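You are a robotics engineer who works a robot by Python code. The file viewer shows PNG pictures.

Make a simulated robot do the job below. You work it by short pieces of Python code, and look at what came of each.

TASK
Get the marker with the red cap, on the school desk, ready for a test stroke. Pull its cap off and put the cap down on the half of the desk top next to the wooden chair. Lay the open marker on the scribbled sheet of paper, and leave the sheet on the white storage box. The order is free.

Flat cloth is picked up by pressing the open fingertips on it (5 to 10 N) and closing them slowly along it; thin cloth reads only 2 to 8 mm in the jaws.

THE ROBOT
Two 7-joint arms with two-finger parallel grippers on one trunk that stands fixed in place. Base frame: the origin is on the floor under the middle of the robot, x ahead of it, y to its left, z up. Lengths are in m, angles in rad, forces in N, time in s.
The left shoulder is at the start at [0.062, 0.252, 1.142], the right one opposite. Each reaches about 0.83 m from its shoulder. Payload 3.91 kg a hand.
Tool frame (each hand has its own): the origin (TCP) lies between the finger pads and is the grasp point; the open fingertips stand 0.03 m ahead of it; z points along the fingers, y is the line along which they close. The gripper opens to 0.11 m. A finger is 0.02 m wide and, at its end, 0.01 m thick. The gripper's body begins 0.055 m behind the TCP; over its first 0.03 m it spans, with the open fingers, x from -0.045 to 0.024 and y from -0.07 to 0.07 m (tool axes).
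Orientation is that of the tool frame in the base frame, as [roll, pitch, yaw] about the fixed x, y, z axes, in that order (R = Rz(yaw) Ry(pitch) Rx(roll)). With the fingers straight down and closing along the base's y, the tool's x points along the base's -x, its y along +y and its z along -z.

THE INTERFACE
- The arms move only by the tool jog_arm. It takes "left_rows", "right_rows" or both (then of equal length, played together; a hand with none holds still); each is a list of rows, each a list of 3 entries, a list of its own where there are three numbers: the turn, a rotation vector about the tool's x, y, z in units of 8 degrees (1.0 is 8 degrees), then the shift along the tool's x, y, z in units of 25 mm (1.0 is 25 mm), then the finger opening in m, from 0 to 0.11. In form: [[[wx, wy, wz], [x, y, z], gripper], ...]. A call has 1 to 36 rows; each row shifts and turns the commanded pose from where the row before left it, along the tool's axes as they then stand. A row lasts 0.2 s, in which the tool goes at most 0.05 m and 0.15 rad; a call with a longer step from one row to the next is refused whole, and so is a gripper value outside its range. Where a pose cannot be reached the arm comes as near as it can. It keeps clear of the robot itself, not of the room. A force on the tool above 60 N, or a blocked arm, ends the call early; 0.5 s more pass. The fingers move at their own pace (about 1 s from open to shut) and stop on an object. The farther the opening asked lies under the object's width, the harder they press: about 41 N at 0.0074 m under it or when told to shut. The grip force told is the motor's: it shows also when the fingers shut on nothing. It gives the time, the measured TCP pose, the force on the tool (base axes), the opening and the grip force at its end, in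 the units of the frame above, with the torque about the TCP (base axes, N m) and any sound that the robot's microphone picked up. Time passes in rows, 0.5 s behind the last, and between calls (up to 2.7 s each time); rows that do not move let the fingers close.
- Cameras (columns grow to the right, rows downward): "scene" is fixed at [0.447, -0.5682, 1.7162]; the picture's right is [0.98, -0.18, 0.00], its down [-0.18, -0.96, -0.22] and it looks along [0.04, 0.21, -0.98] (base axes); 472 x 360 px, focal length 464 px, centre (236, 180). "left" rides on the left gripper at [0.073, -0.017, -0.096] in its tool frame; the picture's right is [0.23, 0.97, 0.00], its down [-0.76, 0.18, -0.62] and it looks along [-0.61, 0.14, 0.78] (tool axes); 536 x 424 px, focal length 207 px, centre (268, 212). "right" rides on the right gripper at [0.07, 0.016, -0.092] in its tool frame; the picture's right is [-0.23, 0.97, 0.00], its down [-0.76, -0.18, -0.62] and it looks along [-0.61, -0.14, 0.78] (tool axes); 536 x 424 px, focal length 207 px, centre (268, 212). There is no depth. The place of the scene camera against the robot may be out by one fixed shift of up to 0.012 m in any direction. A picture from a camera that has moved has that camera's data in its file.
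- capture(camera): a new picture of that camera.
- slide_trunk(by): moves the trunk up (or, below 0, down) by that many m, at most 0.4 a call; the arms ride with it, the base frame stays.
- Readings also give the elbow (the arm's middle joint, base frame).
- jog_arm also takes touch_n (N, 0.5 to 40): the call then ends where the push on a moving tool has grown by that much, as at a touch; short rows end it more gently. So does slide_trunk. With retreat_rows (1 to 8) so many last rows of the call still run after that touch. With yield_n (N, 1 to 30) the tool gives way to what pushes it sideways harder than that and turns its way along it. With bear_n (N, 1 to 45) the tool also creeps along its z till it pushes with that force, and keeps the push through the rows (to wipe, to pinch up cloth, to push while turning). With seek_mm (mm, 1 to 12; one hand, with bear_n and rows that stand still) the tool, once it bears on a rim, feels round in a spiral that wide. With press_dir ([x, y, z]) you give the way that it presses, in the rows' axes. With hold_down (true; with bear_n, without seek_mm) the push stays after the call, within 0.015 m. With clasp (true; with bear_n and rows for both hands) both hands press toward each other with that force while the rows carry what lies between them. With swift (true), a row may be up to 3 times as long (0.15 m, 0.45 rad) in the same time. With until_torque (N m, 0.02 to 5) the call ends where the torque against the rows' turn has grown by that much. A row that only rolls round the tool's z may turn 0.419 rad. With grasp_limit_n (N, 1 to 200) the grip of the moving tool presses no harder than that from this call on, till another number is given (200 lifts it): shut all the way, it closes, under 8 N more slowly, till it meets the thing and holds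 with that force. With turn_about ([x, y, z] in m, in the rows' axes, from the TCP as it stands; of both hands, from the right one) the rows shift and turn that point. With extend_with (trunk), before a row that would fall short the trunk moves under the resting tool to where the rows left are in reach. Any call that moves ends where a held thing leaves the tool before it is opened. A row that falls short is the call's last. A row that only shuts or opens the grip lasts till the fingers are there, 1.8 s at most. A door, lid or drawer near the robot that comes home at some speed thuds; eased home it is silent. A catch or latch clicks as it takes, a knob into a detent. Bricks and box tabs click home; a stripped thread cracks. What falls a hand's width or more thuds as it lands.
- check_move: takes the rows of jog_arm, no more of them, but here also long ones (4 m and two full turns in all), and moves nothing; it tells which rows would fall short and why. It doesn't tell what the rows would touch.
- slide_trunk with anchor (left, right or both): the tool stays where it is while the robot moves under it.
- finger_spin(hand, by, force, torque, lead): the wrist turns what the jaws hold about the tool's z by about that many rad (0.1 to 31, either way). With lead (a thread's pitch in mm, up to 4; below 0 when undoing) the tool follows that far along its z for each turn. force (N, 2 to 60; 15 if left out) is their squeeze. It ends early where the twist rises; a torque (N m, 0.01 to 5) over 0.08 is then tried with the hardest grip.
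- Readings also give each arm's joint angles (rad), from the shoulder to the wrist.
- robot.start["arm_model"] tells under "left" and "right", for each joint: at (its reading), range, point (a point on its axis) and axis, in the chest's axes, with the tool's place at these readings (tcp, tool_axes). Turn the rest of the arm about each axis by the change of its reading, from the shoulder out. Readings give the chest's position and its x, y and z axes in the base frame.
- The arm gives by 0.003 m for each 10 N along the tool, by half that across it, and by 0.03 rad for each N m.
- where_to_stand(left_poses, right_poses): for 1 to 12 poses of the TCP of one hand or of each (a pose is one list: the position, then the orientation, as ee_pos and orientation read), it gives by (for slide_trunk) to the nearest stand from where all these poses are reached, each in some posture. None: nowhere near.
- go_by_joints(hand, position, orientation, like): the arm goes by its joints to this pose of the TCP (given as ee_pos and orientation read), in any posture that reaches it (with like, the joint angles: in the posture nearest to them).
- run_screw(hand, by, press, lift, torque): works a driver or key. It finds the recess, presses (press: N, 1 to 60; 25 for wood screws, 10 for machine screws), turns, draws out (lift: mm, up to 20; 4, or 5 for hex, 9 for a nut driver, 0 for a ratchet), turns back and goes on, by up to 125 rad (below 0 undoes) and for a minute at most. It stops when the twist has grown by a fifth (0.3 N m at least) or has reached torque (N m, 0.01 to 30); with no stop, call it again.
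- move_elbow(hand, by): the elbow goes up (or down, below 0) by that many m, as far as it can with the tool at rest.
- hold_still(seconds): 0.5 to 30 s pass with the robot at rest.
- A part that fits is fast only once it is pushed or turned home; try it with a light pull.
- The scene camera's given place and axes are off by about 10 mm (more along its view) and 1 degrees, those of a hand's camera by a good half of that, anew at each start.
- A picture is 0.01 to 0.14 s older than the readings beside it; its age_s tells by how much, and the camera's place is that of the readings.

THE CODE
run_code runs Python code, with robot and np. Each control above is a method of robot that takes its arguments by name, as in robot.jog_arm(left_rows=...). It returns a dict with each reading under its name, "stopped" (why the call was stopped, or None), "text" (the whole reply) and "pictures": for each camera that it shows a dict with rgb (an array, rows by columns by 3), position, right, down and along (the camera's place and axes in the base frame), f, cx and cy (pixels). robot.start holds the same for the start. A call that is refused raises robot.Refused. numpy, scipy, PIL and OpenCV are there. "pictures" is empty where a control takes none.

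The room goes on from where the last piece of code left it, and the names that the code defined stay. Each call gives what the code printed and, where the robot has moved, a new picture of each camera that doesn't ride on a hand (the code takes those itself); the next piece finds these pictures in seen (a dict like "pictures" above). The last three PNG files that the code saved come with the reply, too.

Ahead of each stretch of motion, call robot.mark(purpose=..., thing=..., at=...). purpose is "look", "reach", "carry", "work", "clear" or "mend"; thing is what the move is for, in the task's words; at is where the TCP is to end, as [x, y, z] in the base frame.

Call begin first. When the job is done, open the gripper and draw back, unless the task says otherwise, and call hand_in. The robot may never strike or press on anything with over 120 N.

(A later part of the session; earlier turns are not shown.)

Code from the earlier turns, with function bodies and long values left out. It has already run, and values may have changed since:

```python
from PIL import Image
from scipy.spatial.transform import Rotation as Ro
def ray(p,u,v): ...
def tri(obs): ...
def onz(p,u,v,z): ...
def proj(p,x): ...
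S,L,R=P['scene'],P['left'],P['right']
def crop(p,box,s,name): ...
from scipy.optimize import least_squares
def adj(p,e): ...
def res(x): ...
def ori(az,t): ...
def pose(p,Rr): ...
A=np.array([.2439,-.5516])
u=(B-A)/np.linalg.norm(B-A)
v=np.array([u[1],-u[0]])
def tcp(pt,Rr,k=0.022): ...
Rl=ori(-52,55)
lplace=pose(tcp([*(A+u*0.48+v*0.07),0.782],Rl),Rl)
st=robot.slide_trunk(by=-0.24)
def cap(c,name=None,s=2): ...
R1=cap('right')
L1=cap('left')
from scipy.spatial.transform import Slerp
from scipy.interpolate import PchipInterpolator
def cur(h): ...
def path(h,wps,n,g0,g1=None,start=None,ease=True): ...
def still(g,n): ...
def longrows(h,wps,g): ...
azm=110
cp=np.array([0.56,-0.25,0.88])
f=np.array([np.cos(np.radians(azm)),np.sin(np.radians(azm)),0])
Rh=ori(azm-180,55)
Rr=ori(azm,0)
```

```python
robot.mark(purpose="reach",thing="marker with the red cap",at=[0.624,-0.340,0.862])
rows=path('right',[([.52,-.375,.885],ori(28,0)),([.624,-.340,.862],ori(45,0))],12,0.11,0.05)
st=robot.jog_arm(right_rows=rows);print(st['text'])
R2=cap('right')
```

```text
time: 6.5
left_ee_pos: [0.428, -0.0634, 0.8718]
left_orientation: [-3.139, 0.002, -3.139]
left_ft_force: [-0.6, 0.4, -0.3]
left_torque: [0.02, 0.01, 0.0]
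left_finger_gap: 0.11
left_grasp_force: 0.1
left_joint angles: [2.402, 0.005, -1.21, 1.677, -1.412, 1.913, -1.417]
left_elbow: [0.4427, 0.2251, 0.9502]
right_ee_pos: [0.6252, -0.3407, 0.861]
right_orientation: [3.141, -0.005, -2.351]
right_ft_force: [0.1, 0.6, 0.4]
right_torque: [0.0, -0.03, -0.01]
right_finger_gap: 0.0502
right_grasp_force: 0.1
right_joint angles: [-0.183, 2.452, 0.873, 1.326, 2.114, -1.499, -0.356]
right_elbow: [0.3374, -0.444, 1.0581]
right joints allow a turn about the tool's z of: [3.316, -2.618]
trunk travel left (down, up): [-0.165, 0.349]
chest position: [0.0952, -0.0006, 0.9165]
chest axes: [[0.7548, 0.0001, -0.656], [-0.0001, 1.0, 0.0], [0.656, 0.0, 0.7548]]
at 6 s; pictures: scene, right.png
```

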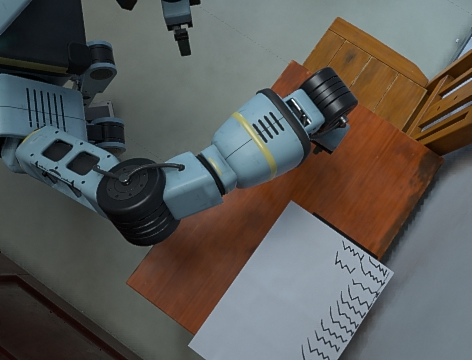

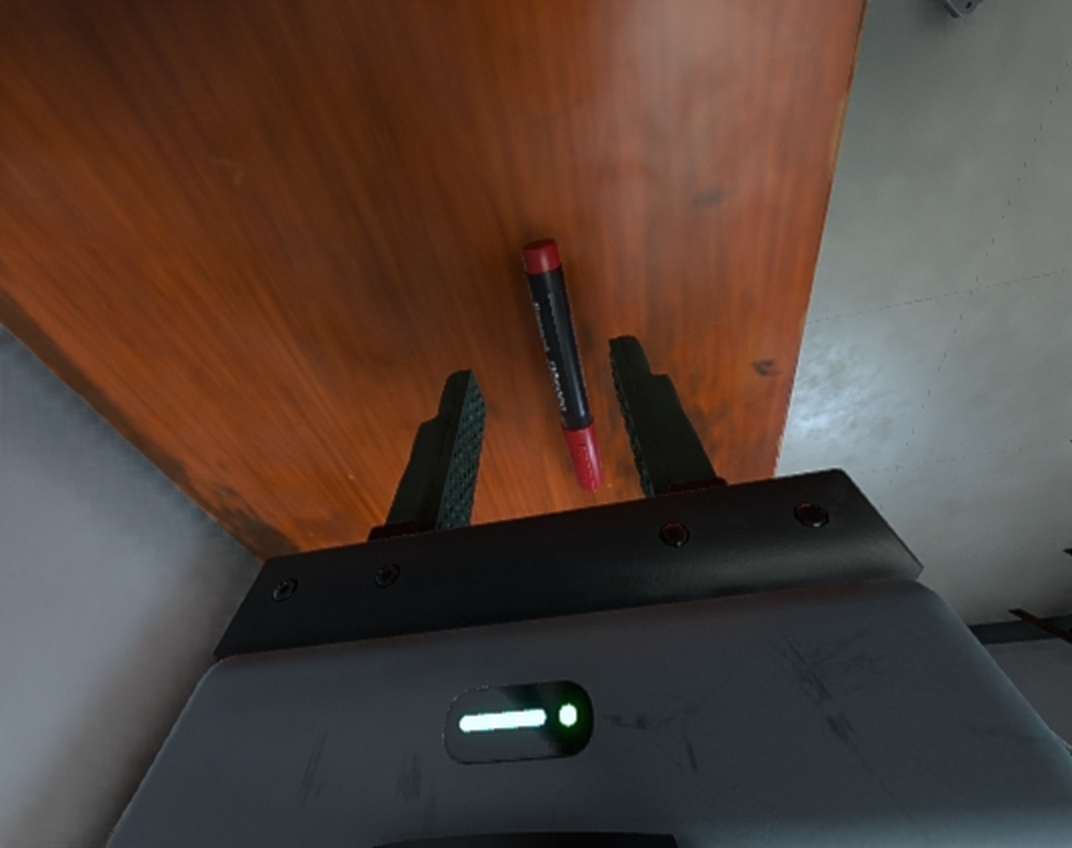

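```python
def T_of(r,h):return np.array(r[h+'_ee_pos']),Ro.from_euler('xyz',r[h+'_orientation'])
E=lambda *a:Ro.from_euler('xyz',a)
views={'S':(0,S,None),'L':(1,L,T_of(robot.start,'left')),'R':(2,R,T_of(robot.start,'right')),
'L1':(1,L1,(np.array([0.4285,-0.0633,0.8719]),E(-3.139,0.002,-3.139))),'R1':(2,R1,(np.array([0.385,-0.4605,0.8786]),E(-3.141,0.004,3.141))),'R2':(2,R2,cur('right'))}
def fix(p,T,e):
    if T is None:return adj(p,e)
    return adj(p,np.r_[T[1].apply(e[:3]),T[1].apply(e[3:])])
obs={'A':('d',[('S',379/3,851/3),('R',390/2,31/2)]),
'B':('d',[('S',877/3,180/3),('L',1272/6,70+712/6),('R1',1003/2,524/2)]),
'tail':('m',[('S',270+222/12,90+828/12),('L',636/6,70+482/6),('R',658/2,373/2),('R2',539/2,244/2)]),
'tip':('m',[('S',270+675/12,90+178/12),('R2',591/2,483/2)]),
's1':('d',[('S',813/3,299/3),('R',770/2,340/2),('R2',764/2,368/2)]),
's2':('d',[('S',780/3,423/3),('L',780/6,70+361/6),('L1',15,201),('R2',708/2,199/2)]),
's3':('d',[('S',752/3,750/3),('R',100+908/6,110+290/6),('R1',241,232)]),
'p1':('p',[('S',875/3,600/3),('R',100+1150/6,110+625/6)]),
'p2':('p',[('S',565/3,1037/3),('R',100+200/6,110+130/6)])}
fing=[('R',1,-.055,397,386),('R',-1,-.055,417,423),('R',1,.055,695,321),('R',-1,.055,695,364),('R2',1,-.025,470,369),('R2',-1,-.025,485,405),('R2',1,.025,610,340),
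('L',1,-.055,364,304),('L',-1,-.055,365,360),('L',1,.055,703,377),('L',-1,.055,681,418)]
for vn,sx,y,uu,vv in fing:
    i,p,T=views[vn];print(vn,proj(p,T[0]+T[1].apply([sx*.01,y,.03]))*2,(uu,vv))
names=list(obs)
def res(x,wf):
    cams={k:fix(p,T,x[6*i:6*i+6]) for k,(i,p,T) in views.items()}
    r=[]
    for i,s in enumerate([1,.55,.55]): r+=list(x[6*i:6*i+3]/(0.008*s))+list(x[6*i+3:6*i+6]/(0.012*s))
    for j,n in enumerate(names):
        k,o=obs[n];z={'d':x[18],'m':x[18]+0.008,'p':x[19]}[k]
        X=[x[22+2*j],x[23+2*j],z]
        for c,uu,vv in o:r+=list((proj(cams[c],X)-[uu,vv])/0.8)
    r+=[(x[20]-.01)/.002,(x[21]-.03)/.001]
    for vn,sx,y,uu,vv in fing:
        T=views[vn][2];r+=list(wf*(proj(cams[vn],T[0]+T[1].apply([sx*x[20],y,x[21]]))-[uu/2,vv/2]))
    return np.array(r)
for wf in (0,1):
    x0=np.r_[np.zeros(18),.8,.9,.01,.03,np.tile([.5,-.4],len(names))]
    s=least_squares(res,x0,args=(wf,));x=s.x
    print(x[:18].reshape(3,6),x[18:22],np.sqrt(np.diag(np.linalg.inv(s.jac.T@s.jac)))[18:20]);print(dict(zip(names,x[22:].reshape(-1,2))));print(np.round(res(x,wf),1))
crop(R2,(200,105,350,260),7,'a.png')
```

```text
R [376.3716 373.1084] (397, 386)
R [400.972  417.7015] (417, 423)
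R [704.4596 303.3192] (695, 321)
R [703.3202 358.939 ] (695, 364)
R2 [457.0683 357.2064] (470, 369)
R2 [475.971  404.5247] (485, 405)
R2 [606.4878 325.4103] (610, 340)
L [374.6849 300.8197] (364, 304)
L [375.0981 355.3178] (365, 360)
L [694.143  369.5422] (703, 377)
L [670.1103 413.3576] (681, 418)
[[ 0.0027 -0.0021 -0.0149 -0.017  -0.0024  0.0083]
 [-0.0052  0.0029  0.0062 -0.0033 -0.0005 -0.0004]
 [ 0.0091 -0.0033 -0.0108 -0.0035 -0.0019 -0.0031]] [0.7774 0.8989 0.01   0.03  ] [0.0034 0.0047]
{'A': array([ 0.2427, -0.5495]), 'B': array([ 0.6513, -0.146 ]), 'tail': array([ 0.5993, -0.3612]), 'tip': array([ 0.7002, -0.2587]), 's1': array([ 0.5899, -0.2275]), 's2': array([ 0.5499, -0.3118]), 's3': array([ 0.4912, -0.528 ]), 'p1': array([ 0.5722, -0.46  ]), 'p2': array([ 0.3577, -0.6689])}
[ 0.3 -0.3 -1.9 -1.4 -0.2  0.7 -1.2  0.6  1.4 -0.5 -0.1 -0.1  2.1 -0.8
 -2.4 -0.5 -0.3 -0.5  0.3 -0.3 -0.3 -0.1 -0.2  0.3 -0.8  0.5  0.6  0.3
 -0.2  0.2  0.4 -0.6 -0.3 -0.3 -0.1  0.3 -0.  -0.7 -0.3 -0.4  0.2  0.6
  0.1  0.2  0.3  0.2 -0.2  0.3 -0.2  0.2  0.3  0.  -0.  -0.2 -0.1  0.2
  0.1  0.6  0.1 -0.4 -0.  -0.2 -0.3  0.   0.2 -0.1 -0.1 -0.2  0.   0.
  0.  -0.   0.  -0.   0.  -0.   0.  -0.   0.  -0.   0.  -0.   0.  -0.
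 -0.  -0.  -0.  -0.  -0.  -0.  -0.  -0. ]
[[ 0.0027  0.0004 -0.0186 -0.0173  0.0003  0.0055]
 [-0.0033 -0.0008  0.0089 -0.0071 -0.0011 -0.0048]
 [ 0.0093 -0.0008 -0.0097 -0.004   0.0015  0.0005]] [0.7766 0.898  0.009  0.0298] [0.0015 0.0034]
{'A': array([ 0.2407, -0.5466]), 'B': array([ 0.6491, -0.1463]), 'tail': array([ 0.5969, -0.3601]), 'tip': array([ 0.6975, -0.2585]), 's1': array([ 0.5879, -0.2267]), 's2': array([ 0.5475, -0.3109]), 's3': array([ 0.489 , -0.5257]), 'p1': array([ 0.5699, -0.4584]), 'p2': array([ 0.3555, -0.666 ])}
[ 0.3  0.1 -2.3 -1.4  0.   0.5 -0.8 -0.2  2.  -1.1 -0.2 -0.7  2.1 -0.2
 -2.2 -0.6  0.2  0.1  0.2 -0.4 -0.4 -0.  -0.2  0.6 -0.8  0.7  0.7  0.2
 -0.2  0.2  0.4 -0.8 -0.6 -0.4 -0.1  0.4 -0.1 -0.7 -0.3 -0.4  0.3  0.6
 -0.2  0.1  0.4  0.3 -0.3  0.4  0.2 -0.1  0.5  0.9 -0.1 -0.7 -0.  -0.
  0.1  0.7 -0.1 -0.5 -0.  -0.3 -0.4  0.   0.2 -0.1 -0.1 -0.2 -0.5 -0.2
  0.1 -1.2 -0.3 -1.3  0.4  0.   0.3  0.9  0.7  0.1  0.6  1.5 -1.3  0.4
 -0.1  0.3 -0.1 -1.5  0.4  0.2 -0.6  0.4]
at 6 s; pictures: a.png
```

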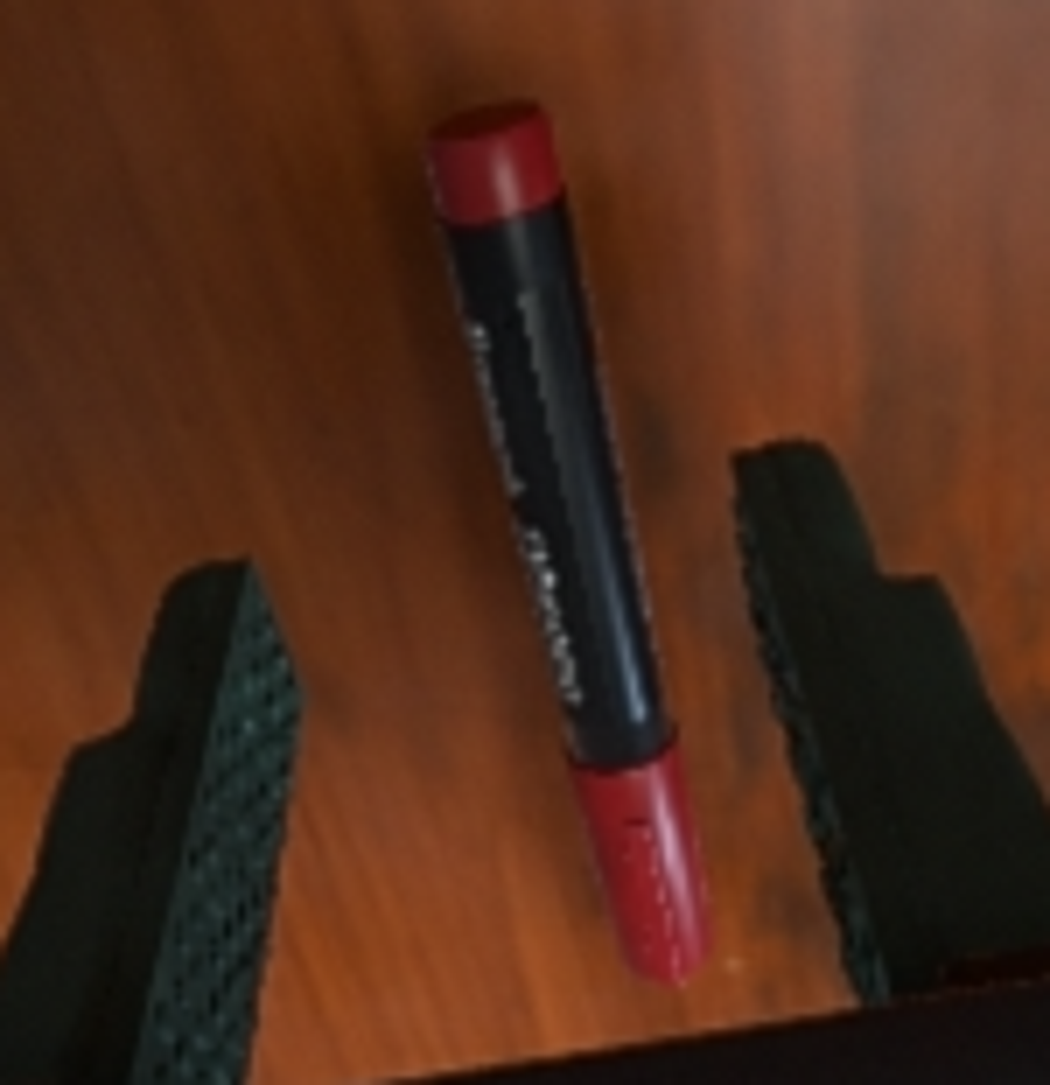

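```python
eS,eL,eR=x[:6].copy(),x[6:12].copy(),x[12:18].copy()
tail=np.array([.5972,-.3603]);tip=np.array([.6978,-.2585]);md=(tip-tail)/np.linalg.norm(tip-tail)
gp=tail+md*0.045;Rg=ori(45.3,0)
robot.mark(purpose="reach",thing="marker with the red cap",at=[float(gp[0]),float(gp[1]),0.8085])
st=robot.jog_arm(right_rows=path('right',[([*gp,.835],Rg),([*gp,.8085],Rg)],12,0.05,0.04),touch_n=3);print(st['text'])
R3=cap('right');views['R3']=(2,R3,cur('right'))
crop(R3,(200,120,350,275),7,'a.png')
q=fix(R3,cur('right'),eR);print((proj(q,[*tail,.785])-[200,120])*7)
```

```text
time: 9.7
left_ee_pos: [0.4281, -0.0633, 0.8715]
left_orientation: [-3.139, 0.0, -3.139]
left_ft_force: [0.2, 0.1, 0.0]
left_torque: [0.01, 0.01, 0.02]
left_finger_gap: 0.11
left_grasp_force: 0.1
left_joint angles: [2.403, 0.005, -1.21, 1.677, -1.41, 1.915, -1.415]
left_elbow: [0.4427, 0.2251, 0.9502]
right_ee_pos: [0.6277, -0.3288, 0.8111]
right_orientation: [3.136, 0.002, -2.354]
right_ft_force: [0.0, 0.7, 1.1]
right_torque: [-0.03, -0.02, 0.04]
right_finger_gap: 0.0413
right_grasp_force: 0.0
right_joint angles: [-0.262, 2.442, 0.885, 1.382, 2.068, -1.407, -0.302]
right_elbow: [0.3445, -0.4493, 1.0366]
right joints allow a turn about the tool's z of: [3.316, -2.793]
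trunk travel left (down, up): [-0.165, 0.349]
chest position: [0.0962, 0.001, 0.916]
chest axes: [[0.7542, 0.0, -0.6566], [0.0, 1.0, 0.0], [0.6566, 0.0, 0.7542]]
stopped in row 12 (right hand): the force on the tool changed by as much as was asked; the commanded pose now lies on the row's line, as far along as the tool got
[379.4649  64.2903]
at 10 s; pictures: scene, right.png, a.png
```

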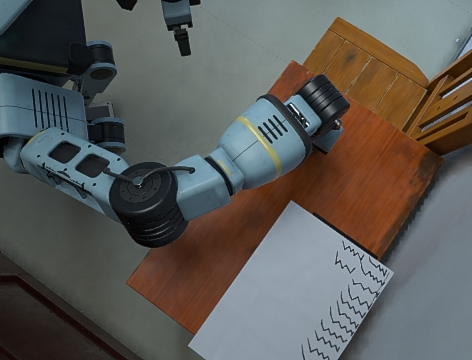

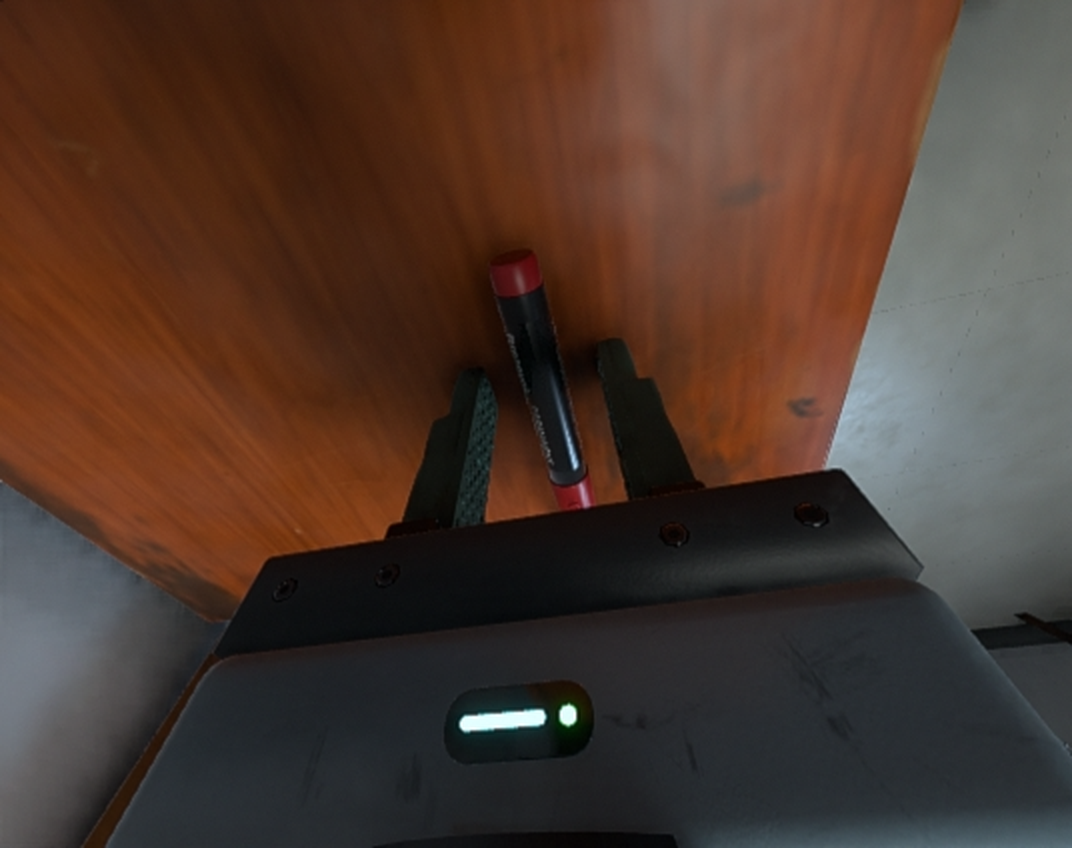

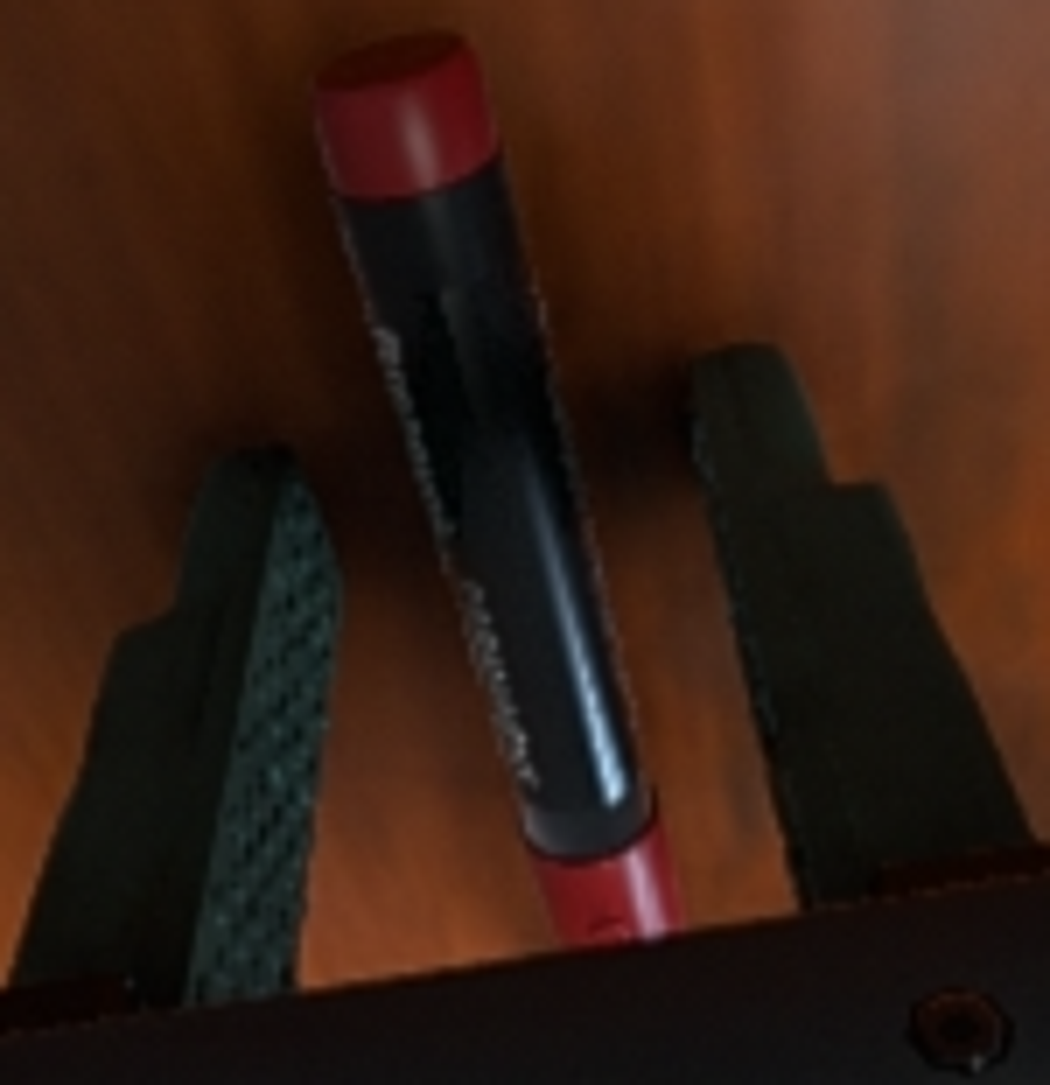

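```python
robot.mark(purpose="reach",thing="marker with the red cap",at=[0.6277,-0.3288,0.8123])
st=robot.jog_arm(right_rows=[[[0,0,0],[0,0,-0.0013/0.025],0.03]]+still(0.022,1)+still(0.015,1)+still(0.0,2));print(st['text'])
R4=cap('right');T4=cur('right')
crop(R4,(200,120,350,275),7,'a.png')
```

```text
time: 10.9
left_ee_pos: [0.4282, -0.0633, 0.8715]
left_orientation: [-3.139, 0.002, -3.139]
left_ft_force: [0.3, -0.4, 0.1]
left_mean force: [0.04, -0.09, -0.21]
left_torque: [-0.02, -0.01, -0.01]
left_finger_gap: 0.11
left_grasp_force: 0.0
left_joint angles: [2.403, 0.005, -1.21, 1.677, -1.41, 1.915, -1.415]
left_elbow: [0.4427, 0.2251, 0.9502]
right_ee_pos: [0.6261, -0.3266, 0.8114]
right_orientation: [3.136, 0.002, -2.354]
right_ft_force: [0.2, -0.4, 0.1]
right_mean force: [-0.14, -0.25, -0.23]
right_torque: [-0.04, 0.01, 0.01]
right_finger_gap: 0.0144
right_grasp_force: 38.9
right_joint angles: [-0.258, 2.442, 0.885, 1.388, 2.07, -1.407, -0.298]
right_elbow: [0.3468, -0.4471, 1.0378]
right joints allow a turn about the tool's z of: [3.316, -2.793]
trunk travel left (down, up): [-0.165, 0.349]
chest position: [0.0962, 0.001, 0.9161]
chest axes: [[0.7542, 0.0, -0.6567], [0.0, 1.0, 0.0], [0.6567, 0.0, 0.7542]]
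at 11 s; pictures: scene, right.png, a.png
```

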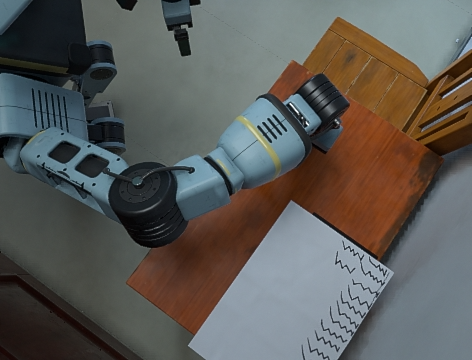

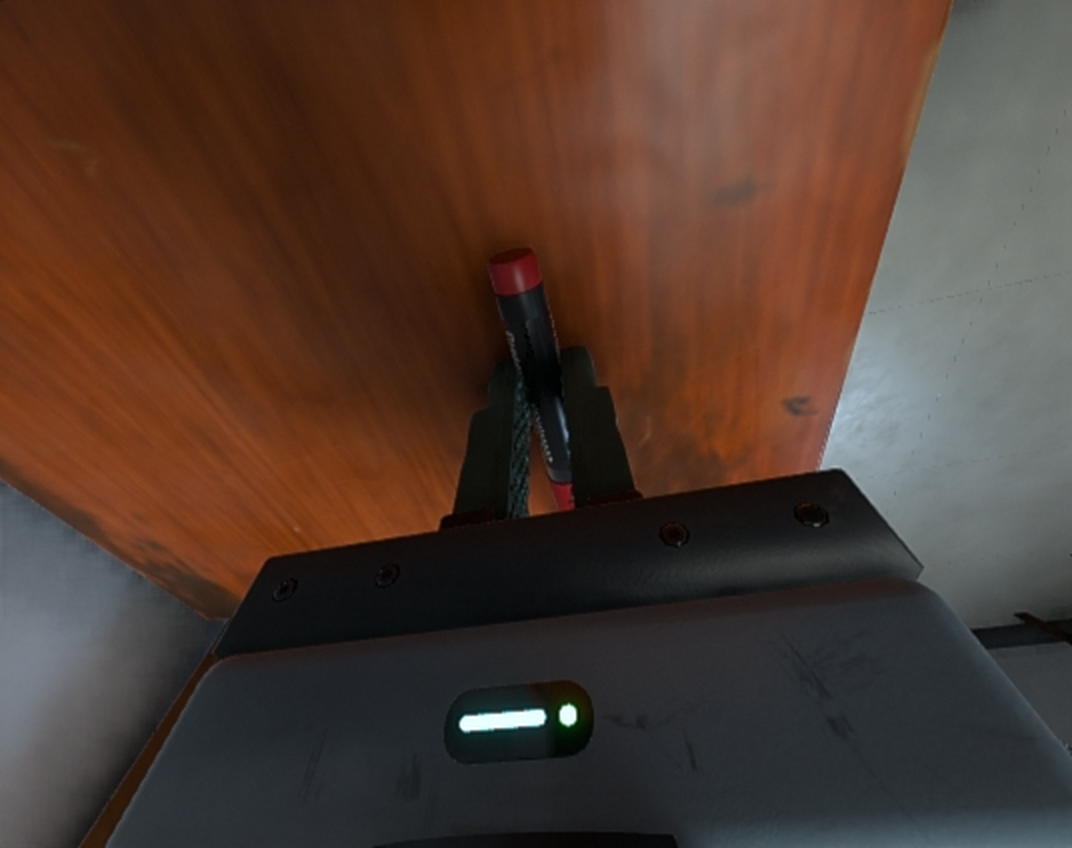

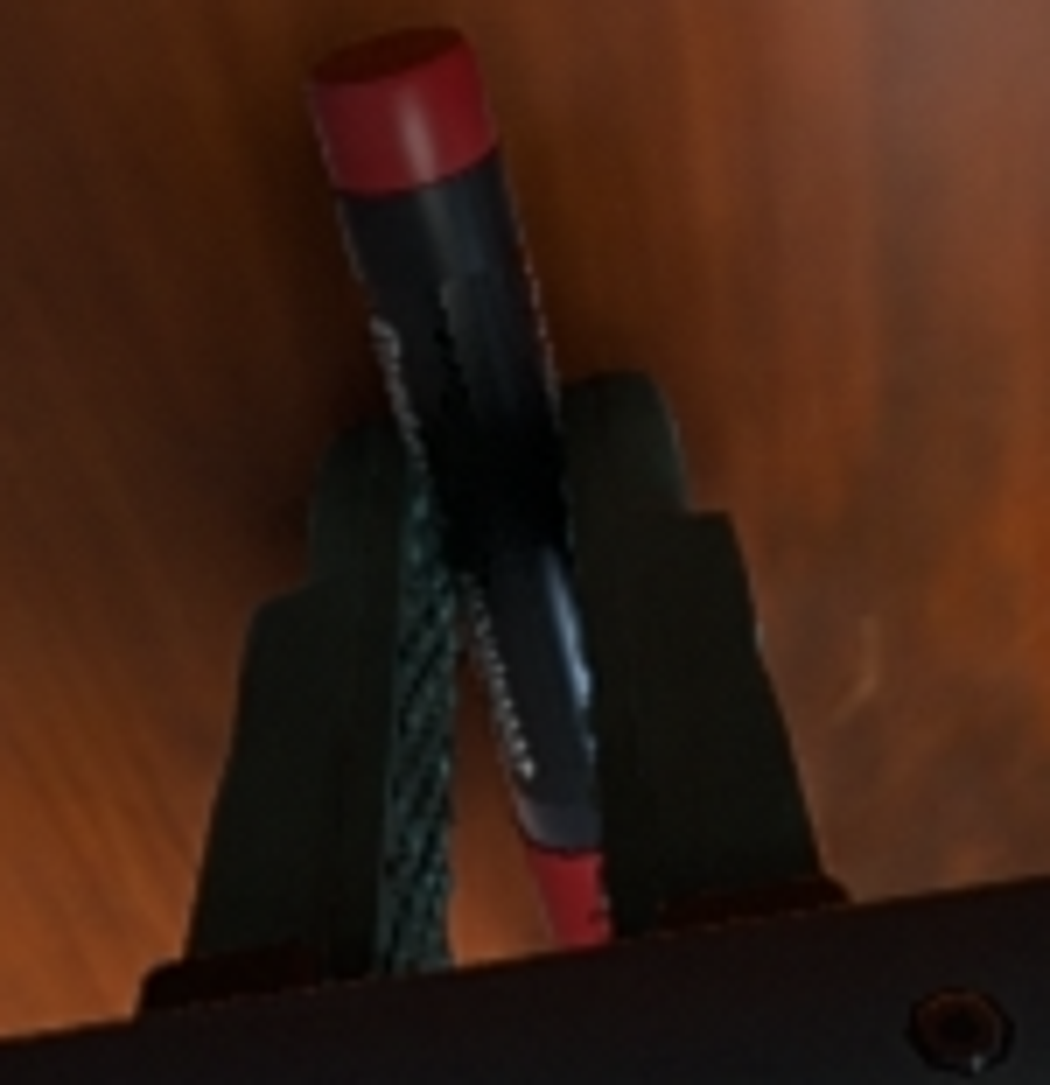

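```python
A=np.array([.2417,-.5466]);B=np.array([.648,-.148]);u=(B-A)/np.linalg.norm(B-A);v=np.array([u[1],-u[0]])
azm=120;cp=np.array([0.595,-0.25,0.865]);f=np.array([np.cos(np.radians(azm)),np.sin(np.radians(azm)),0])
Rh=ori(azm-180,55);Rr=ori(azm,0)
gl=np.array([0.001,0,0.025]);cr=np.array([-0.078,0,0.022])
lg=cp-Rh.apply(gl);lpre=lg-Rh.apply([0,0,0.05]);rh=cp-Rr.apply(cr)
print(lg,lpre,rh)
for d in (0.07,0.08,0.09):
  print(d,robot.check_move(left_rows=longrows('left',[(lpre,Rh),(lg,Rh),(np.r_[A+u*0.475+v*d,0.79]-Rh.apply(gl),Rh)],0.05))['text'])
p0,R0=cur('right')
rr=path('right',[(p0+[0,0,.035],R0),(rh,Rr)],18,0.0)
lr=path('left',[(lpre,Rh)],18,0.11,0.05)
print(robot.check_move(left_rows=lr,right_rows=rr)['text'])
print(np.array([r[0]+r[1] for r in rr]))
```

```text
[ 0.585  -0.2328  0.8802] [ 0.5646 -0.1973  0.9088] [ 0.634  -0.3175  0.887 ]
0.07 every row is in reach
0.08 every row is in reach
0.09 every row is in reach
every row is in reach
[[ 0.      0.      0.     -0.0009  0.0026 -0.4673]
 [ 0.      0.      0.     -0.0017  0.0047 -0.8338]
 [ 0.0014  0.0021 -0.5119 -0.0021  0.0018 -0.3028]
 [ 0.0017  0.0026 -0.632  -0.0066  0.0012 -0.2288]
 [ 0.0017  0.0026 -0.632  -0.0111 -0.     -0.2045]
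 [ 0.0017  0.0026 -0.632  -0.0154 -0.002  -0.1813]
 [ 0.0017  0.0026 -0.632  -0.0193 -0.0046 -0.1594]
 [ 0.0017  0.0026 -0.632  -0.0228 -0.008  -0.1386]
 [ 0.0017  0.0026 -0.632  -0.0259 -0.0119 -0.119 ]
 [ 0.0017  0.0026 -0.632  -0.0283 -0.0164 -0.1006]
 [ 0.0017  0.0026 -0.632  -0.0301 -0.0213 -0.0834]
 [ 0.0017  0.0026 -0.632  -0.0311 -0.0266 -0.0673]
 [ 0.0017  0.0026 -0.632  -0.0314 -0.0322 -0.0524]
 [ 0.0017  0.0026 -0.632  -0.031  -0.038  -0.0387]
 [ 0.0017  0.0026 -0.632  -0.0297 -0.0438 -0.0262]
 [ 0.0017  0.0026 -0.632  -0.0275 -0.0497 -0.0149]
 [ 0.0011  0.0017 -0.4213 -0.0162 -0.0365 -0.0042]
 [ 0.0006  0.0009 -0.2107 -0.0072 -0.0193 -0.0005]]
at 11 s; pictures: scene
```

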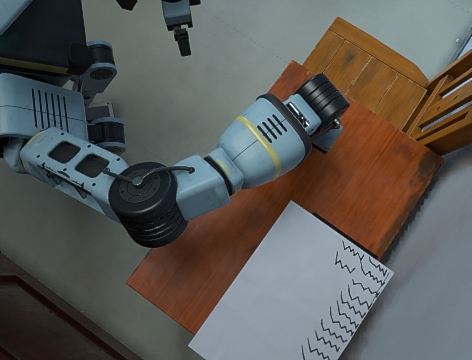

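```python
robot.mark(purpose="carry",thing="marker with the red cap",at=[float(a) for a in rh])
st=robot.jog_arm(left_rows=lr,right_rows=rr);print(st['text'])
R5=cap('right');L5=cap('left');TL5=cur('left');TR5=cur('right')
q=fix(L5,TL5,eL)
for xx in(0.044,0,-.051,-.099):print(xx,proj(q,TR5[0]+TR5[1].apply([xx,0,.022]))*2)
```

```text
time: 14.9
left_ee_pos: [0.5658, -0.1981, 0.9097]
left_orientation: [3.135, 0.955, 2.094]
left_ft_force: [0.2, -1.4, 0.0]
left_torque: [-0.01, 0.02, -0.01]
left_finger_gap: 0.0498
left_grasp_force: 0.0
left_joint angles: [2.358, 0.021, -1.319, 1.525, -1.974, 0.984, -2.58]
left_elbow: [0.4411, 0.2297, 0.9408]
right_ee_pos: [0.6335, -0.317, 0.8885]
right_orientation: [-3.137, -0.001, -1.046]
right_ft_force: [0.6, 0.9, -0.7]
right_torque: [0.02, 0.01, -0.04]
right_finger_gap: 0.0144
right_grasp_force: 39.0
right_joint angles: [-0.271, 2.478, 1.075, 1.248, 2.032, -1.616, -1.616]
right_elbow: [0.3509, -0.435, 1.0496]
left joints allow a turn about the tool's z of: [0.524, -3.665]
right joints allow a turn about the tool's z of: [4.712, -1.396]
trunk travel left (down, up): [-0.165, 0.349]
chest position: [0.0958, 0.0002, 0.9202]
chest axes: [[0.7568, 0.0, -0.6536], [0.0, 1.0, 0.0], [0.6536, 0.0, 0.7568]]
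0.044 [512.8934 349.8025]
0 [519.3432 341.8555]
-0.051 [530.4    328.2321]
-0.099 [547.6596 306.9662]
at 15 s; pictures: scene, right.png, left.png
```

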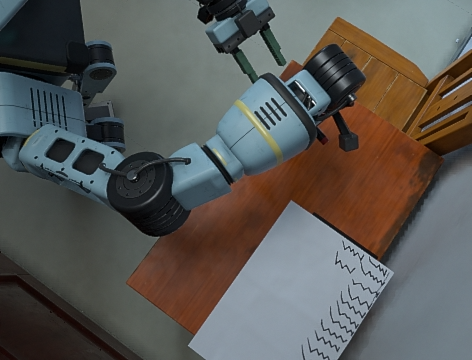

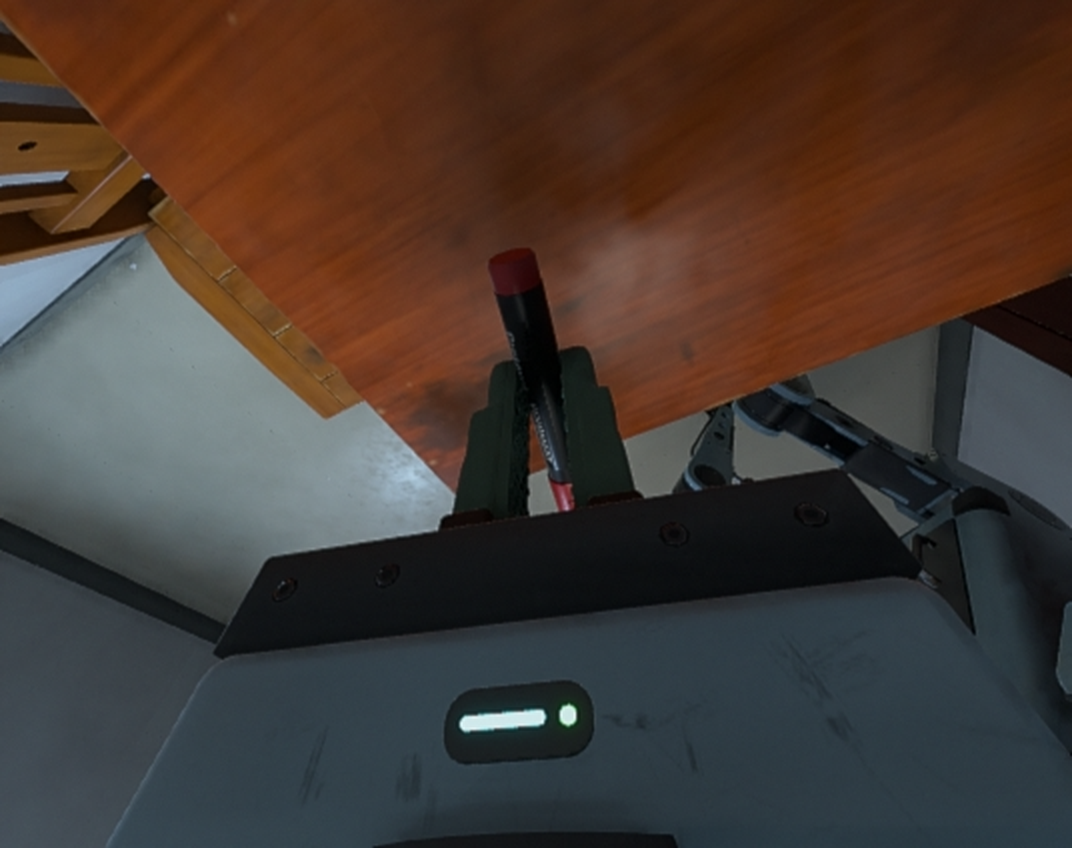

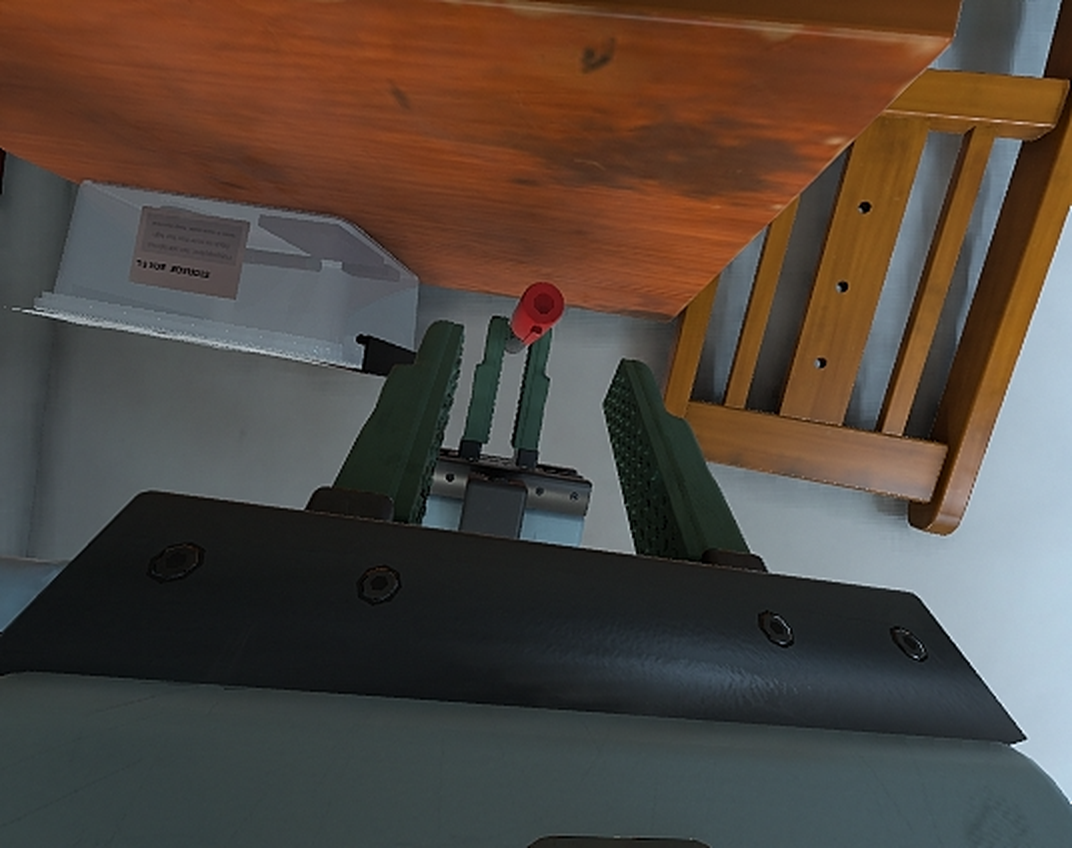

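```python
crop(L5,(200,125,335,230),9,'a.png')
views['L5']=(1,L5,TL5)
obs['s1'][1].extend([('L5',597/2,56/2),('R3',803/2,408/2)]);obs['s2'][1].extend([('L5',399/2,97/2),('R3',744/2,193/2)]);obs['B'][1].append(('L5',953/2,38/2))
obs['tail'][1].append(('R3',200+392/7,120+62/7))
fing+=[('L5',1,-.025,464,324),('L5',1,.025,621,360),('L5',-1,.025,603,403)]
s=least_squares(lambda x:np.r_[res(x,1),(x[18]-.781)/.001],x);x=s.x
print(x[:18].reshape(3,6),x[18:22]);print(dict(zip(names,x[22:].reshape(-1,2))));print(np.round(res(x,1),1))
eS,eL,eR=x[:6].copy(),x[6:12].copy(),x[12:18].copy()
q=fix(L5,TL5,eL)
for pt in([-.099,0,.022],[-.051,0,.022],[-.009,.0072,.03],[-.009,-.0072,.03]):print(pt,(proj(q,TR5[0]+TR5[1].apply(pt))-[200,125])*9)
for pt in([.009,.025,.03],[.009,-.025,.03],[-.009,.025,.03]):print('L',pt,(proj(q,TL5[0]+TL5[1].apply(pt))-[200,125])*9)
```

```text
[[ 0.0022  0.001  -0.0193 -0.017   0.0013  0.004 ]
 [-0.0036  0.0013  0.0074 -0.0056 -0.0044  0.0062]
 [ 0.0104 -0.0006 -0.0113 -0.005   0.0006  0.0006]] [0.7798 0.9008 0.0093 0.0293]
{'A': array([ 0.2402, -0.5456]), 'B': array([ 0.6475, -0.1467]), 'tail': array([ 0.5954, -0.3604]), 'tip': array([ 0.6956, -0.2598]), 's1': array([ 0.5863, -0.2287]), 's2': array([ 0.546 , -0.3112]), 's3': array([ 0.4872, -0.525 ]), 'p1': array([ 0.5683, -0.4581]), 'p2': array([ 0.3545, -0.6647])}
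[ 0.3  0.1 -2.4 -1.4  0.1  0.3 -0.8  0.3  1.7 -0.8 -0.7  0.9  2.4 -0.1
 -2.6 -0.8  0.1  0.1  0.2 -0.4 -0.4 -0.1 -0.3  0.1 -0.1 -0.1  1.   0.5
 -0.2  0.2 -0.   0.1  0.8 -0.6 -0.8 -0.3  0.6  0.3 -0.6 -0.1  0.  -0.5
 -0.2 -0.3  0.3  1.2 -1.3  0.2  0.6 -0.4  0.7 -0.5 -0.3  0.  -0.4  0.4
  0.  -0.3 -0.4  1.6  1.5 -1.1  1.8  0.5 -0.2 -0.3 -0.2 -0.1  0.   0.5
 -0.1 -0.2 -0.  -0.4 -0.5  0.   0.2 -0.1 -0.1 -0.2 -0.3 -0.7  0.5 -1.2
  0.3 -1.  -0.5  0.2 -0.6  1.5  0.8  0.1  0.9  1.9 -1.8  0.4 -1.7 -1.9
 -1.1 -2.8 -0.6 -3.3 -1.7 -2.1  2.1  4.3  0.4  1.8  0.2  2.8]
[-0.099, 0, 0.022] [651.6211 233.7176]
[-0.051, 0, 0.022] [580.9226 333.835 ]
[-0.009, 0.0072, 0.03] [497.7898 314.7305]
[-0.009, -0.0072, 0.03] [608.3584 338.0167]
L [0.009, 0.025, 0.03] [995.019  509.6685]
L [0.009, -0.025, 0.03] [307.4635 370.9402]
L [-0.009, 0.025, 0.03] [915.5478 704.6521]
at 15 s; pictures: a.png
```

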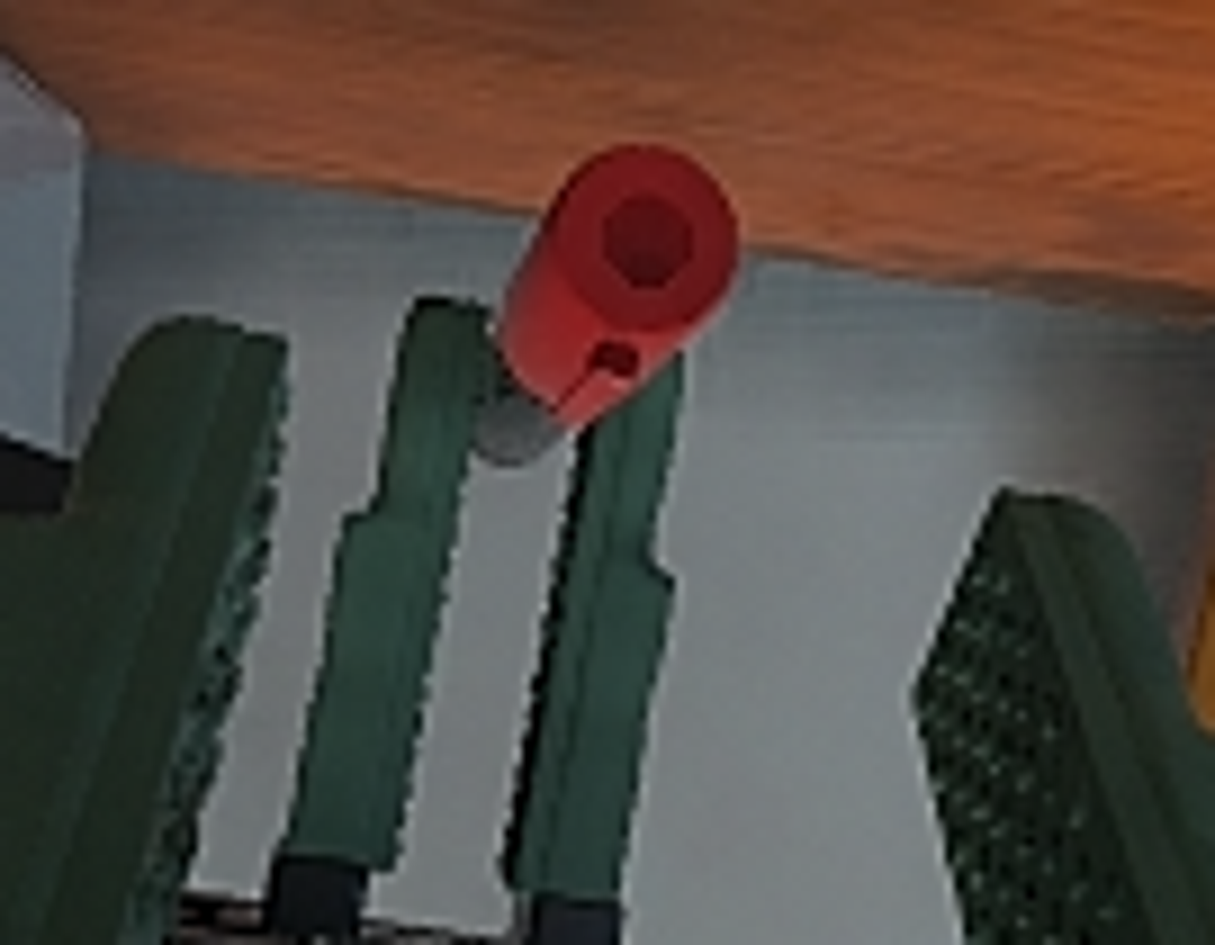

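```python
fo=[([.009,.025,.03],1002,489),([.009,-.025,.03],288,338),([-.009,.025,.03],913,690)]
dl=least_squares(lambda d:np.r_[np.concatenate([proj(q,TL5[0]+d+TL5[1].apply(p))-[200+a/9,125+b/9] for p,a,b in fo]),d/0.0015],np.zeros(3)).x
o,d=ray(q,200+648/9,125+241/9);ce0=TR5[0]+TR5[1].apply([-.099,0,.022]);ce=o+d*((ce0-o)@d)
print(dl,ce-ce0)
f=-TR5[1].apply([1,0,0])
cp=ce-0.022*f
lg=cp-Rh.apply(gl)-dl
print(lg,lg-TL5[0])
robot.mark(purpose="reach",thing="red cap",at=[float(a) for a in lg])
st=robot.jog_arm(left_rows=path('left',[(lg,TL5[1])],7,0.05,0.036));print(st['text'])
L6=cap('left');crop(L6,(200,125,335,230),9,'a.png')
```

```text
[-0.0016  0.0009 -0.0013] [-0.0001 -0.0002  0.0006]
[ 0.5866 -0.2343  0.8835] [ 0.0208 -0.0362 -0.0262]
time: 16.9
left_ee_pos: [0.5839, -0.2352, 0.8825]
left_orientation: [-3.135, 0.959, 2.103]
left_ft_force: [0.4, 0.0, -0.6]
left_torque: [-0.02, 0.0, 0.01]
left_finger_gap: 0.0351
left_grasp_force: 0.1
left_joint angles: [2.318, -0.086, -1.354, 1.356, -1.995, 0.908, -2.637]
left_elbow: [0.4358, 0.1931, 0.9249]
right_ee_pos: [0.6333, -0.3173, 0.8884]
right_orientation: [-3.137, -0.001, -1.048]
right_ft_force: [0.2, 0.5, 0.2]
right_torque: [-0.01, 0.0, -0.01]
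right_finger_gap: 0.0144
right_grasp_force: 39.6
right_joint angles: [-0.271, 2.477, 1.075, 1.25, 2.032, -1.616, -1.614]
right_elbow: [0.3489, -0.4363, 1.0519]
left joints allow a turn about the tool's z of: [0.349, -2.967]
trunk travel left (down, up): [-0.165, 0.349]
chest position: [0.0959, 0.0002, 0.9202]
chest axes: [[0.7568, 0.0, -0.6536], [0.0, 1.0, 0.0], [0.6536, 0.0, 0.7568]]
at 17 s; pictures: scene, left.png, a.png
```

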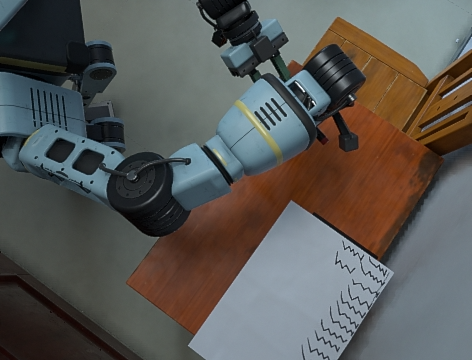

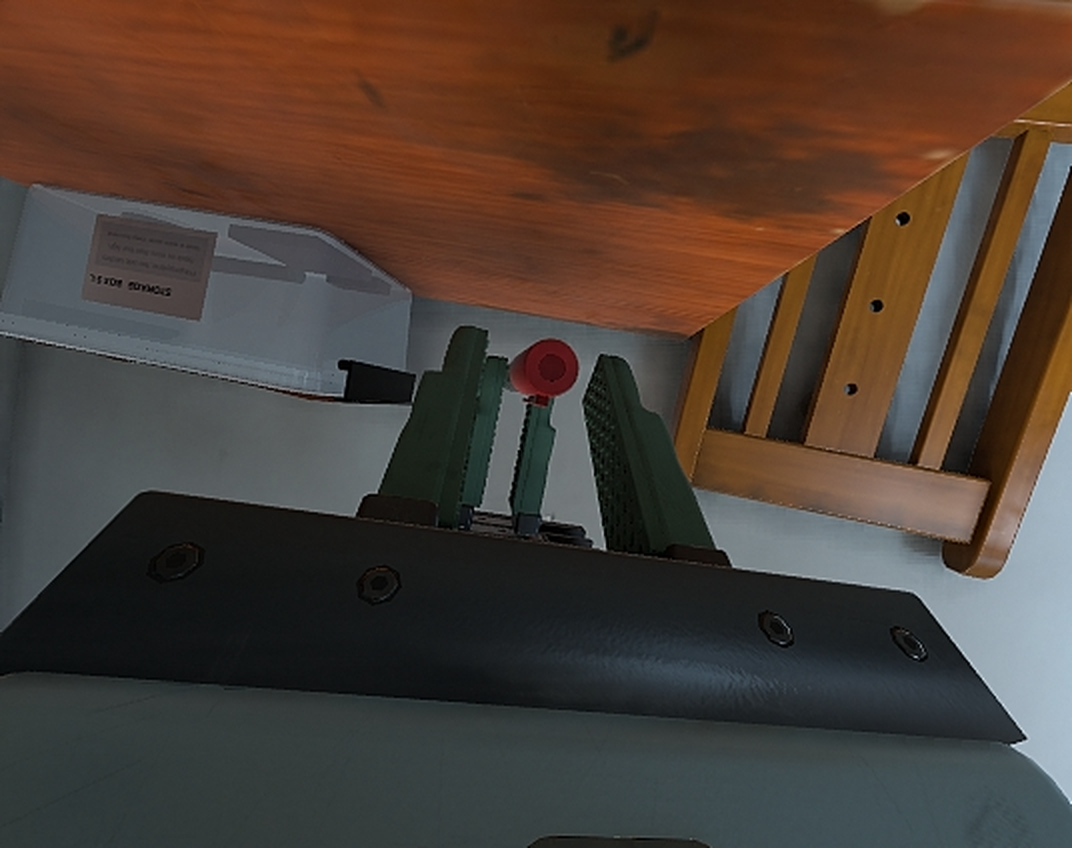

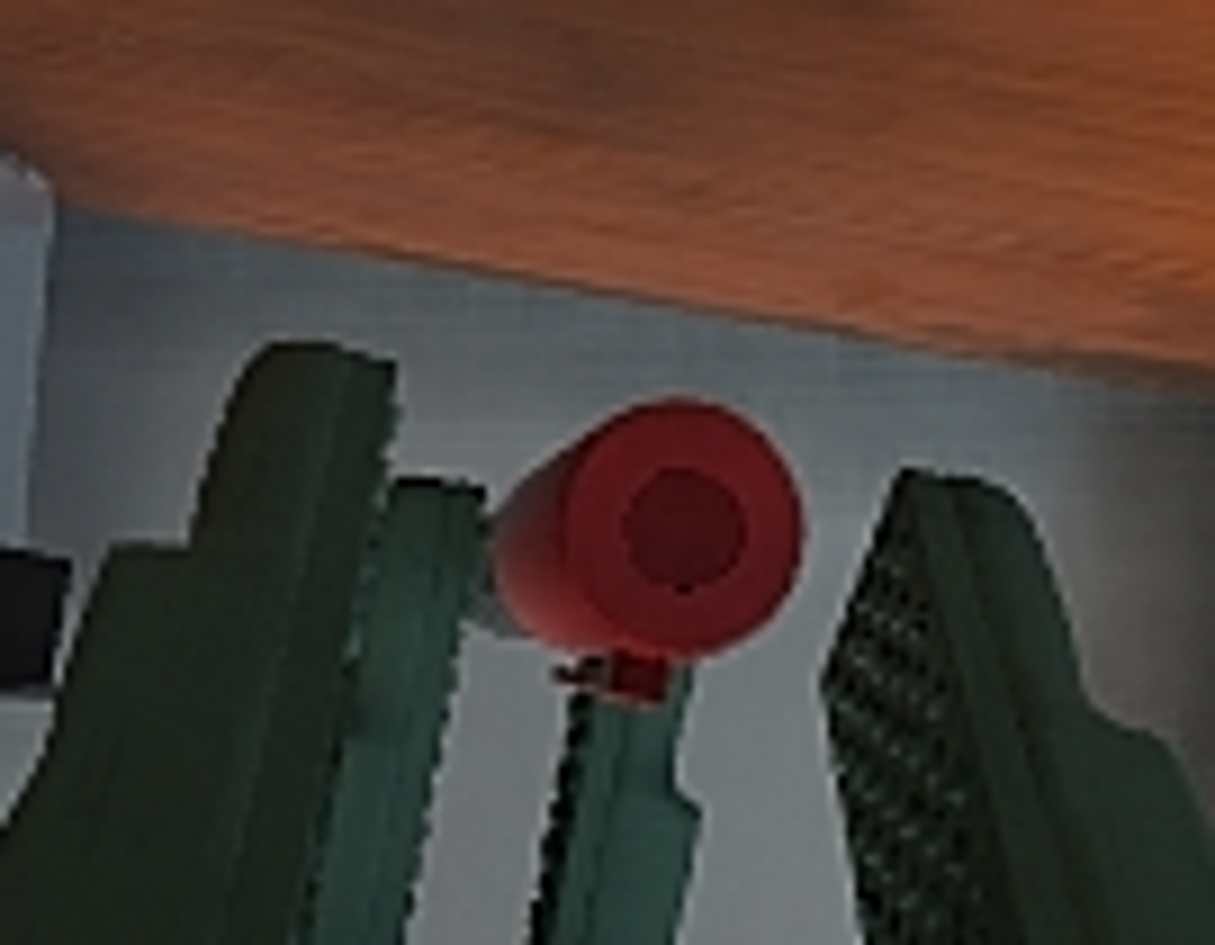

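```python
robot.mark(purpose="reach",thing="red cap",at=[float(a) for a in st['left_ee_pos']])
st=robot.jog_arm(left_rows=still(0.022,1)+still(0.0,2));print(st['text'])
L7=cap('left');crop(L7,(200,125,335,230),9,'a.png')
```

```text
time: 18.1
left_ee_pos: [0.5853, -0.2348, 0.8823]
left_orientation: [-3.141, 0.958, 2.097]
left_ft_force: [0.8, 0.6, 0.1]
left_mean force: [0.41, 0.28, 0.38]
left_torque: [0.08, -0.05, -0.01]
left_finger_gap: 0.0166
left_grasp_force: 40.9
left_joint angles: [2.32, -0.086, -1.354, 1.354, -1.993, 0.909, -2.642]
left_elbow: [0.4358, 0.1931, 0.9249]
right_ee_pos: [0.6331, -0.3173, 0.8884]
right_orientation: [-3.139, -0.003, -1.046]
right_ft_force: [-0.7, 0.3, -1.0]
right_mean force: [-0.55, -0.22, -0.13]
right_torque: [-0.07, 0.04, 0.11]
right_finger_gap: 0.0144
right_grasp_force: 38.7
right_joint angles: [-0.271, 2.478, 1.075, 1.25, 2.03, -1.618, -1.616]
right_elbow: [0.3483, -0.4366, 1.0495]
left joints allow a turn about the tool's z of: [0.349, -2.967]
trunk travel left (down, up): [-0.165, 0.349]
chest position: [0.0958, 0.0002, 0.9202]
chest axes: [[0.7568, 0.0, -0.6536], [0.0, 1.0, 0.0], [0.6536, 0.0, 0.7568]]
at 18 s; pictures: scene, left.png, a.png
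```

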